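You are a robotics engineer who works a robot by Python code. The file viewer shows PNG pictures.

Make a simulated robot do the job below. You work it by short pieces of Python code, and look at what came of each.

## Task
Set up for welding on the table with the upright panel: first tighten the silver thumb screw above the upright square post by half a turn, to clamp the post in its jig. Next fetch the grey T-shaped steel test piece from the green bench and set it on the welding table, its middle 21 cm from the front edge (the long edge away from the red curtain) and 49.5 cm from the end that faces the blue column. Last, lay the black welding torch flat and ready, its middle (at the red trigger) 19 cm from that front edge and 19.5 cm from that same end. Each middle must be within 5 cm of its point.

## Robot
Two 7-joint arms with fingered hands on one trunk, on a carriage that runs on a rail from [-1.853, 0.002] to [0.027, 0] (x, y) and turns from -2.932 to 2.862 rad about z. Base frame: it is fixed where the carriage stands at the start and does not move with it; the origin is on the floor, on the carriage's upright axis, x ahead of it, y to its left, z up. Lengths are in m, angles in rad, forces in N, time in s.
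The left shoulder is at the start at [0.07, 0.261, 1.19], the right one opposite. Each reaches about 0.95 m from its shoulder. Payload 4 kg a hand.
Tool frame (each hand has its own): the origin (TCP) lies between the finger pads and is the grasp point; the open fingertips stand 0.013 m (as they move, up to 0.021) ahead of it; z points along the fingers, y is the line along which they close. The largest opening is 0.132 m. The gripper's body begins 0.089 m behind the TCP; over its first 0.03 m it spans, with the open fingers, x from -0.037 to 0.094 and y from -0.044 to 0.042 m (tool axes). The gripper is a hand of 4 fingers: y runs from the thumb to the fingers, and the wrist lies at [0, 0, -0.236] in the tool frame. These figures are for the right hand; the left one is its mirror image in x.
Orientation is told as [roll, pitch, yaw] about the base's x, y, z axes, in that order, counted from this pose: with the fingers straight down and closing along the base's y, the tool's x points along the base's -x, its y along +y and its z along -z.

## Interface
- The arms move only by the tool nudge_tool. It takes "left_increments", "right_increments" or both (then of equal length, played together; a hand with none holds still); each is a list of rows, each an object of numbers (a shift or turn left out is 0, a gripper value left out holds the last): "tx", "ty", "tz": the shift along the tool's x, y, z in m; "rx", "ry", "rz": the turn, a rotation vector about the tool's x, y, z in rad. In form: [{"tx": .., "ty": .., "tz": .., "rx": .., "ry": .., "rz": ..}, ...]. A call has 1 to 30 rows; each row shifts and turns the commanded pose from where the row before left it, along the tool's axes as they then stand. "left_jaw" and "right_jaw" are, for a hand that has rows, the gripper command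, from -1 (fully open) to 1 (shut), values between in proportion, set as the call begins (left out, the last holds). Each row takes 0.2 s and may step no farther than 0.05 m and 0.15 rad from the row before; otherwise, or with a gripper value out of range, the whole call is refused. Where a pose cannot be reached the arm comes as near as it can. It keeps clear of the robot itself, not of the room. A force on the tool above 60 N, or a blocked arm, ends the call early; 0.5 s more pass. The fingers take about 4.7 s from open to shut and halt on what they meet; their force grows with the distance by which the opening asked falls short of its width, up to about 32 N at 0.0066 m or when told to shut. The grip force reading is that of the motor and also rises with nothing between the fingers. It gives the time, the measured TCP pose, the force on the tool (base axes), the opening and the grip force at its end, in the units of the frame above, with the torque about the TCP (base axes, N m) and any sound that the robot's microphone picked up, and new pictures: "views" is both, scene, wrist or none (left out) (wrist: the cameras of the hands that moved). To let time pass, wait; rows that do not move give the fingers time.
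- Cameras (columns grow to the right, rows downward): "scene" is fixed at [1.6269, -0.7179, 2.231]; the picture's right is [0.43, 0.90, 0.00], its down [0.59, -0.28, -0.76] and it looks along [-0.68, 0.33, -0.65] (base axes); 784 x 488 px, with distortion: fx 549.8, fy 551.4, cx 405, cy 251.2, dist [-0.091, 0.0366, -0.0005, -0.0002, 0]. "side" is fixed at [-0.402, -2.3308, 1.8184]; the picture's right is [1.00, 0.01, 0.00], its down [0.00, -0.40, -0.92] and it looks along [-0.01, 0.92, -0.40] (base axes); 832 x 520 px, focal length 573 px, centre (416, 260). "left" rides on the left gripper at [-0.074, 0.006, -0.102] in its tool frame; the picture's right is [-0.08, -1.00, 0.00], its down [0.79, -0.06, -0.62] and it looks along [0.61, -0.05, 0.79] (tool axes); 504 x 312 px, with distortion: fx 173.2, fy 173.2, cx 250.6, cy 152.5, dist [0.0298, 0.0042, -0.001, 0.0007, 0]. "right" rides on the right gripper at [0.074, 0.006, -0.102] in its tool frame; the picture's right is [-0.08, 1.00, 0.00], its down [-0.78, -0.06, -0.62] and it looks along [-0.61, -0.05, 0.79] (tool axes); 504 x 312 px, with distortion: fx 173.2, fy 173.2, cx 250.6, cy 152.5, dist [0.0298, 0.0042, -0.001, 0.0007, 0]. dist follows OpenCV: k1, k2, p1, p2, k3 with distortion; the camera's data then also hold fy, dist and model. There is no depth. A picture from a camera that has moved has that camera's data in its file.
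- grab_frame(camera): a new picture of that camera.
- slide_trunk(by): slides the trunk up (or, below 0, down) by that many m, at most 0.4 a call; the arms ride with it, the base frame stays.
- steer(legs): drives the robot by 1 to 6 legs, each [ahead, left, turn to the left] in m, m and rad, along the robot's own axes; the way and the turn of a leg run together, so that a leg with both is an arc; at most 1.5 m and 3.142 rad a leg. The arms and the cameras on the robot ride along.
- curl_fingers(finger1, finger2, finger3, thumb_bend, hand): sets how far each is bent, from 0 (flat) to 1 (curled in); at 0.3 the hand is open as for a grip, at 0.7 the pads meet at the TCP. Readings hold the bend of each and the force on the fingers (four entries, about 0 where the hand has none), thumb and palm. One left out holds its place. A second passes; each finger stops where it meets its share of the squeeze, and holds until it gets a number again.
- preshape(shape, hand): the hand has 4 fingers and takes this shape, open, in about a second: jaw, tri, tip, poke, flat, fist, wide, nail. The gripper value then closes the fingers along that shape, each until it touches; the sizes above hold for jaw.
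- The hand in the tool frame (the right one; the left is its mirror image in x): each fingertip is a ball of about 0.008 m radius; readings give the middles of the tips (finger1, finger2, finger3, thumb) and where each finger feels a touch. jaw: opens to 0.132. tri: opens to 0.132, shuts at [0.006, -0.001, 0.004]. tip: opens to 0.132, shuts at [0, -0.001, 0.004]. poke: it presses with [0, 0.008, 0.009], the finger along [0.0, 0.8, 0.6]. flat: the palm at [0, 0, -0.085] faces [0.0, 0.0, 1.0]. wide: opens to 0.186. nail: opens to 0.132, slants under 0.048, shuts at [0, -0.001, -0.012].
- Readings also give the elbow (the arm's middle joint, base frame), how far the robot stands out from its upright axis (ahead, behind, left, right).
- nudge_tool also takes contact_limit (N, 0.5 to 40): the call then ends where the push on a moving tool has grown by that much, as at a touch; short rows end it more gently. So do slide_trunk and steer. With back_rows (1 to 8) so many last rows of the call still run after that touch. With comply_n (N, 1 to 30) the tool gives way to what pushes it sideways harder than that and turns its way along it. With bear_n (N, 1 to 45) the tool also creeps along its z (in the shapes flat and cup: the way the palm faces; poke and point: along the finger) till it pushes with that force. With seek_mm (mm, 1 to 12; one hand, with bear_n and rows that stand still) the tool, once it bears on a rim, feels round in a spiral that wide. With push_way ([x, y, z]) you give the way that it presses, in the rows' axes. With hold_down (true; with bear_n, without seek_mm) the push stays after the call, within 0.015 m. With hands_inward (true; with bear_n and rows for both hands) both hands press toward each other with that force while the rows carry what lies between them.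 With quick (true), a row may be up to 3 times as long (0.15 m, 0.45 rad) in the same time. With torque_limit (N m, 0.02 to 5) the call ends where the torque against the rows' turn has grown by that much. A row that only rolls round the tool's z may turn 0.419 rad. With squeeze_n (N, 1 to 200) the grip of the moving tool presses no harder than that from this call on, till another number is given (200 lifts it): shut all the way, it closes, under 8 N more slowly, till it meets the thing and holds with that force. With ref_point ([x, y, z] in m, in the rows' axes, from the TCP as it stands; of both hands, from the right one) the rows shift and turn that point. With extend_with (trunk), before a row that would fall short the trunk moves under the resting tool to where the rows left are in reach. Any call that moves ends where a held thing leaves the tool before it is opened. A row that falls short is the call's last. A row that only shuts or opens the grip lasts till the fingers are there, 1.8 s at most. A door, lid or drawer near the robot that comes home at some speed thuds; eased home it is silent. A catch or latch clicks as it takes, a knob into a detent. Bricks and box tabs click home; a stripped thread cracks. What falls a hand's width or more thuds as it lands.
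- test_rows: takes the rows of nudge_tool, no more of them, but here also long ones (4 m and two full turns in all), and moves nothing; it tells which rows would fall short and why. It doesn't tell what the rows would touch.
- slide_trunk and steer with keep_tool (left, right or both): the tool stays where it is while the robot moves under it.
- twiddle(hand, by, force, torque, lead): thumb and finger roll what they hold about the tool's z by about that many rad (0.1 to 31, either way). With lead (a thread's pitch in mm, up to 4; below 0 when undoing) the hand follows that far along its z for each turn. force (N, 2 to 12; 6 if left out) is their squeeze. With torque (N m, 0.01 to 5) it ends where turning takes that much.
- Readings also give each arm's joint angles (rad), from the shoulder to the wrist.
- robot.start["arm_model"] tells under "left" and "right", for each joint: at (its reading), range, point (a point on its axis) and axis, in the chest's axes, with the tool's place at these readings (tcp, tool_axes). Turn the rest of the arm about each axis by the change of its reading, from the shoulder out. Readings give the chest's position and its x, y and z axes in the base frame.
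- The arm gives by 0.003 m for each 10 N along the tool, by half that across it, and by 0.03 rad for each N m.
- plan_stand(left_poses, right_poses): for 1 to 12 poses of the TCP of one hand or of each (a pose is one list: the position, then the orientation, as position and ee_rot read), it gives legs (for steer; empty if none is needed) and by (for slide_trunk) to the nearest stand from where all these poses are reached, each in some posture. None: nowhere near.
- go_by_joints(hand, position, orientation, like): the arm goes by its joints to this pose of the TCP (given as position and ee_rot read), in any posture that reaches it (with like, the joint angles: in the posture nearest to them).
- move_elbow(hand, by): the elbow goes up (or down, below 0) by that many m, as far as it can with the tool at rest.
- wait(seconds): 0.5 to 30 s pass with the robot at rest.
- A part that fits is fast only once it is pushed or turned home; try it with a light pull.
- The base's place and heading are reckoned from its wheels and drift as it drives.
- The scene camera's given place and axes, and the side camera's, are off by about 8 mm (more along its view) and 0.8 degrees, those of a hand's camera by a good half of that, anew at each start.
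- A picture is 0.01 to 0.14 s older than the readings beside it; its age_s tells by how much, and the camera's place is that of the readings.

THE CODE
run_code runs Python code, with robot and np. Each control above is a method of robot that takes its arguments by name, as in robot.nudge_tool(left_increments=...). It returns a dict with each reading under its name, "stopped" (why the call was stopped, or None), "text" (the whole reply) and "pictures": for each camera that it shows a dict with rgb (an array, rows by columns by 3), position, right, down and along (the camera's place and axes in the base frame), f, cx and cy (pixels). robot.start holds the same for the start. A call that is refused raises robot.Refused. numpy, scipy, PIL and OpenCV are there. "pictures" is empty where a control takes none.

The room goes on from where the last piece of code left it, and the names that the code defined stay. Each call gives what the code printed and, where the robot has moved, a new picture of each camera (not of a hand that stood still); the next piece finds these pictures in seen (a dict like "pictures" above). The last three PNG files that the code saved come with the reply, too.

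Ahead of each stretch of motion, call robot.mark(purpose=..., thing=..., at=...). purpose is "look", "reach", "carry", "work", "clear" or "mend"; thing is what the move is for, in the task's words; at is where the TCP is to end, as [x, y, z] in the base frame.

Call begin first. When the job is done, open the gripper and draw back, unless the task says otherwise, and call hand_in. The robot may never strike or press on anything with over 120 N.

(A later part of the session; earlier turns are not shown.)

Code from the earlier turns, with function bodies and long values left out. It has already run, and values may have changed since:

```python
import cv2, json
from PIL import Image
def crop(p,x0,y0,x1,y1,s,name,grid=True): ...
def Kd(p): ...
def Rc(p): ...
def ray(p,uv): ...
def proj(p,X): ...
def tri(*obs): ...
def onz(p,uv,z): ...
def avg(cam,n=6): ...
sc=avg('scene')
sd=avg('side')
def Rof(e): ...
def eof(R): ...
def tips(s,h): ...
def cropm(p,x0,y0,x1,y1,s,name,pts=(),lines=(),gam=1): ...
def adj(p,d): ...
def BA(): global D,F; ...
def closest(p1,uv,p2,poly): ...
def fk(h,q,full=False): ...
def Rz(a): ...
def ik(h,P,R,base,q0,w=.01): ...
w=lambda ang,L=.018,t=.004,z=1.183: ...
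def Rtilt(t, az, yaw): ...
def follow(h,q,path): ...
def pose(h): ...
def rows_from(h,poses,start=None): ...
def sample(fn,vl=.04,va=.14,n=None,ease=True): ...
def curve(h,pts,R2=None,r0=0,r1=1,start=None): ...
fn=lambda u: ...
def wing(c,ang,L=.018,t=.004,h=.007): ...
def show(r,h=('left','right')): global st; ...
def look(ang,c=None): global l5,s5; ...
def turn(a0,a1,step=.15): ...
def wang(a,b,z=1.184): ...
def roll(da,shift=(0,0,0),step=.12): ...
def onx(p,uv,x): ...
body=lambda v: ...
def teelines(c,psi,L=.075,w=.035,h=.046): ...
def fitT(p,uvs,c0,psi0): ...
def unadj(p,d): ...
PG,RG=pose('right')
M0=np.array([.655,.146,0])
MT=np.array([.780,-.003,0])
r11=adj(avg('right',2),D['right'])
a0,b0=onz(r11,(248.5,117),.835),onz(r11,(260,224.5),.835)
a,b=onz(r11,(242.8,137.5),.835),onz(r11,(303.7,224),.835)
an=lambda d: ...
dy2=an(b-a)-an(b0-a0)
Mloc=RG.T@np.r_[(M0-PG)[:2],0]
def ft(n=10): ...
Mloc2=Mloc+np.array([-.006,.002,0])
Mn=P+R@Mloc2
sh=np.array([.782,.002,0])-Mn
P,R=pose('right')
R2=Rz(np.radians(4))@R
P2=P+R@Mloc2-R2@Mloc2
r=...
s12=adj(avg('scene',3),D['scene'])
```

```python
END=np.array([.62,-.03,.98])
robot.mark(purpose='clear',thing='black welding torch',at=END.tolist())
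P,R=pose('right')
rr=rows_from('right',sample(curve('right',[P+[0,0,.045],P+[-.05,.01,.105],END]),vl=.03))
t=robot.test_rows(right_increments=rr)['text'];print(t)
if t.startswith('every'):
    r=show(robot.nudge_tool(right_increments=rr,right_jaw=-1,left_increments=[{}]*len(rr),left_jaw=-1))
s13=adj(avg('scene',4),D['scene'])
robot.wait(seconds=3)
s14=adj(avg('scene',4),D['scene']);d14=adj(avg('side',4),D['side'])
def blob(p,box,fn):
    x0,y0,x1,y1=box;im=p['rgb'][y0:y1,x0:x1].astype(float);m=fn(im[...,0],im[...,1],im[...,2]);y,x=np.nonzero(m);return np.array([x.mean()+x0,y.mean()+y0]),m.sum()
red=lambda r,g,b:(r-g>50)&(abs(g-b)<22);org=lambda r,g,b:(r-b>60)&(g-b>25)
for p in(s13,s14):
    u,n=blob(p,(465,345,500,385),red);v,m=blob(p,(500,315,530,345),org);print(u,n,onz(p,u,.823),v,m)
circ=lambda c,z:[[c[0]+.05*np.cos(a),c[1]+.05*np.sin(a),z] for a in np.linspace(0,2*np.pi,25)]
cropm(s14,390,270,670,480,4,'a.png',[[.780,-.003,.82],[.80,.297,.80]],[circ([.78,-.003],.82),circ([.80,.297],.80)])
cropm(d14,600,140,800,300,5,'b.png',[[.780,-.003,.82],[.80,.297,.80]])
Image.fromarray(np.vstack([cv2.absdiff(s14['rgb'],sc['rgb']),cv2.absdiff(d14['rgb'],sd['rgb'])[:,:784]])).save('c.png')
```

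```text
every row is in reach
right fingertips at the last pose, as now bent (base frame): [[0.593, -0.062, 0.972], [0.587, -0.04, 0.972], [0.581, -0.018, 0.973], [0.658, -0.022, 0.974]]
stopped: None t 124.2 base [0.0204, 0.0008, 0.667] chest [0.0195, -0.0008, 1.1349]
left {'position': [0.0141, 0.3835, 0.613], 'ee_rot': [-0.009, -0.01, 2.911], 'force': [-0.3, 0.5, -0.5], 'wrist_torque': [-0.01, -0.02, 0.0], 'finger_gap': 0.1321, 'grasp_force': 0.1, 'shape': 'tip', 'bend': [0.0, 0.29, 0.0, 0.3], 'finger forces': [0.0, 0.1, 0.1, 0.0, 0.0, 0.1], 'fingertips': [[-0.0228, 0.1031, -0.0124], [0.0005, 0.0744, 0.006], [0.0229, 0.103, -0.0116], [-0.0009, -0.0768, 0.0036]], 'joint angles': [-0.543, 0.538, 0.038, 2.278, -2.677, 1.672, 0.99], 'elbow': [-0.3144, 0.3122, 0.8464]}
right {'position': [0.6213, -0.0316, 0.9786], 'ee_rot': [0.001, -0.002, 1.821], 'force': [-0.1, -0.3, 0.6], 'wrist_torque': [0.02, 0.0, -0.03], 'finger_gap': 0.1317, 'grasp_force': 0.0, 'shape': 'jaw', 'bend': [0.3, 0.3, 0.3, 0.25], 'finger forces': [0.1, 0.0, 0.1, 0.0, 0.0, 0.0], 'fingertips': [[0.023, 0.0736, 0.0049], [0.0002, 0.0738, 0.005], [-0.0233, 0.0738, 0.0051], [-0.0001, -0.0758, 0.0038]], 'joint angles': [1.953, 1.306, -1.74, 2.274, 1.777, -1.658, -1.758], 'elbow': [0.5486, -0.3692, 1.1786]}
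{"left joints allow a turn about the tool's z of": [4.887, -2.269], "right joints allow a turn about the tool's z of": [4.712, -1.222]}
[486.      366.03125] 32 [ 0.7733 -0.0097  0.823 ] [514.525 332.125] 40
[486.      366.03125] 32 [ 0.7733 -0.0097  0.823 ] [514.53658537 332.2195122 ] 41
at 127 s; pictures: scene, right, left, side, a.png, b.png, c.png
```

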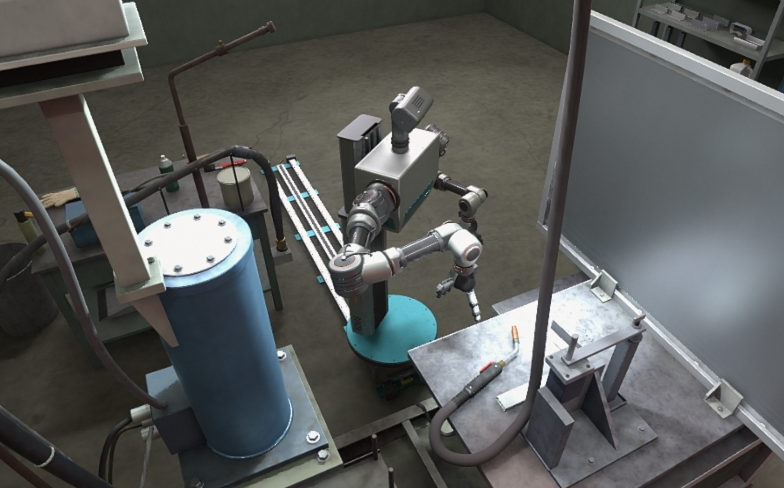

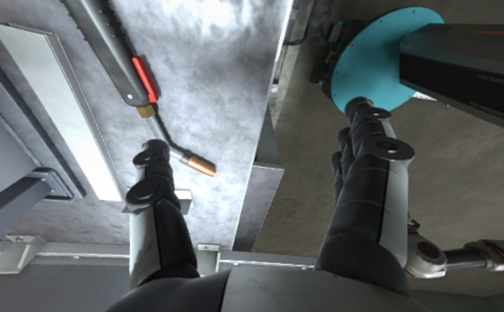

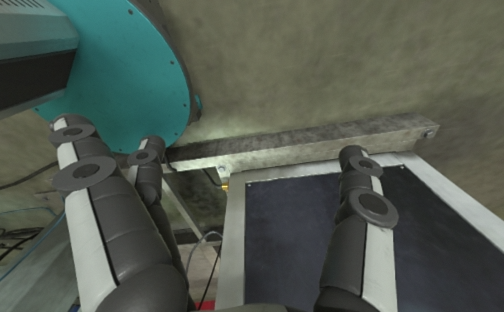

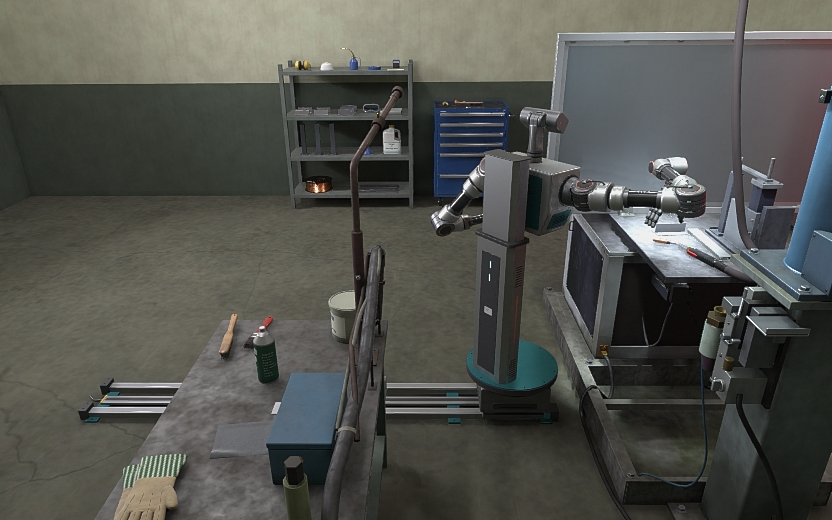

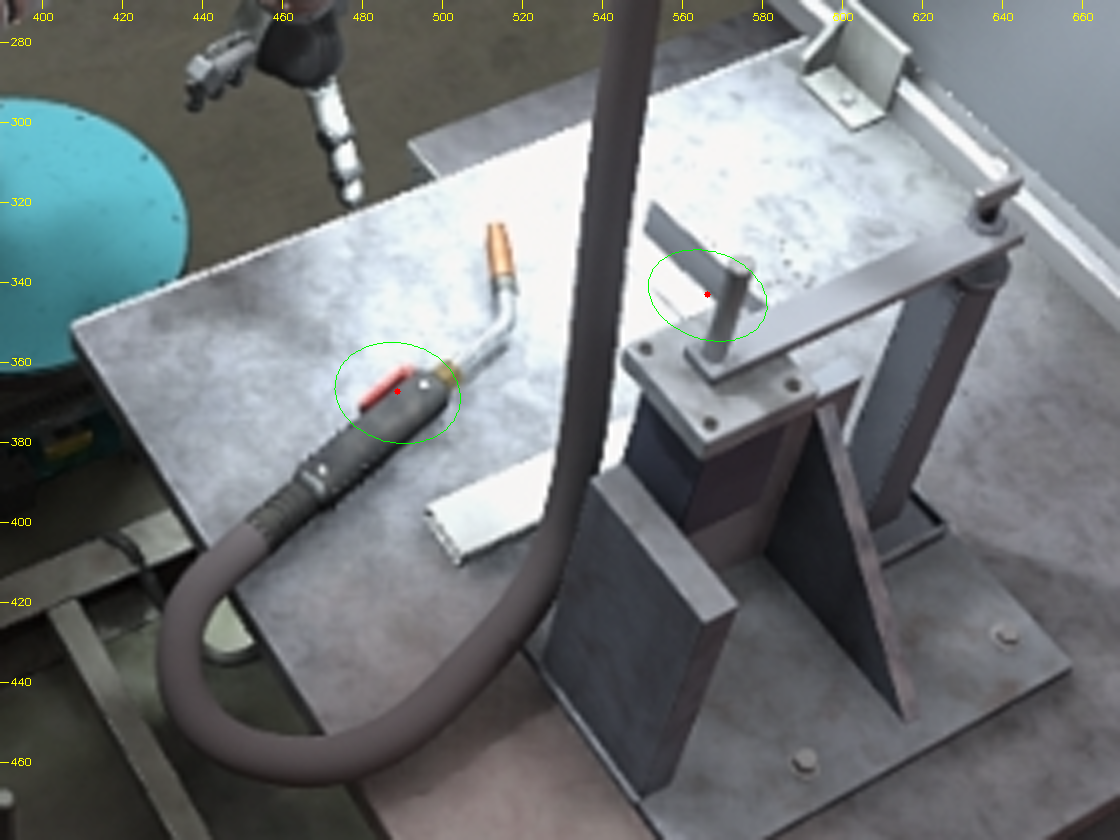

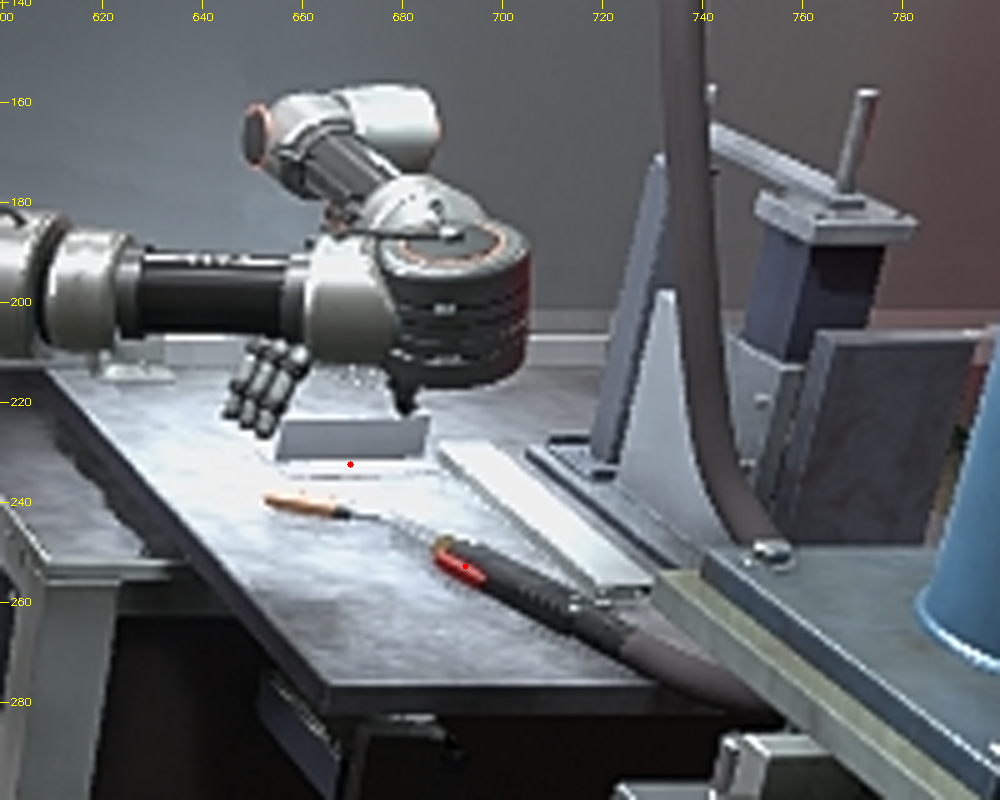

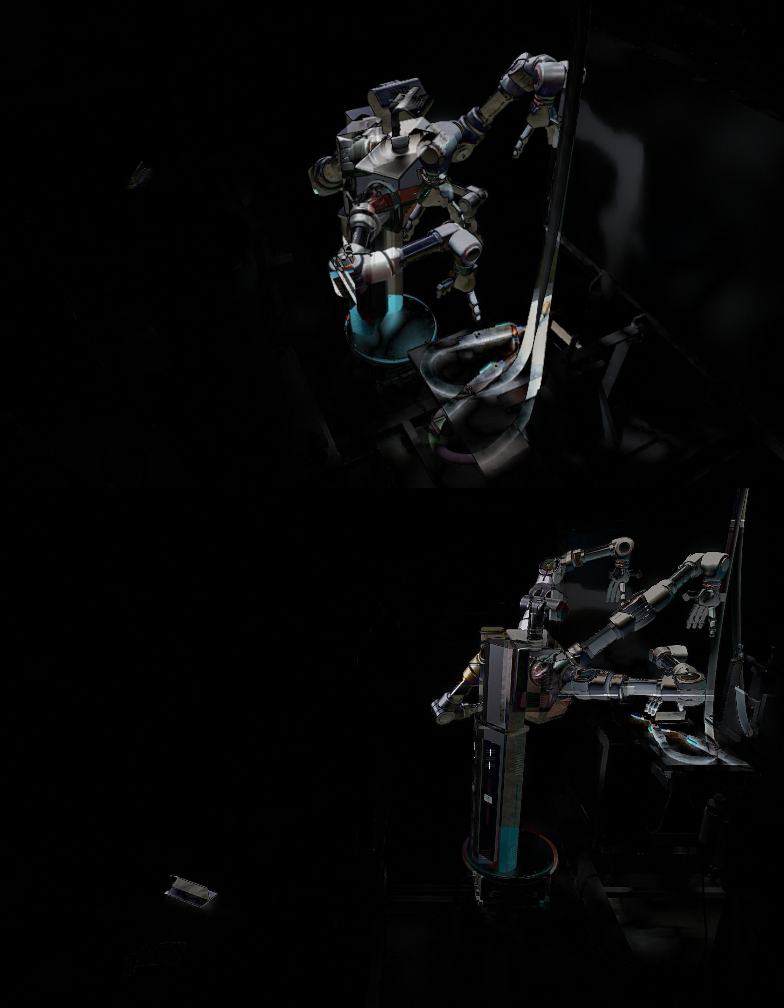

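Request:
hand_in()

```text
Handed in.
```

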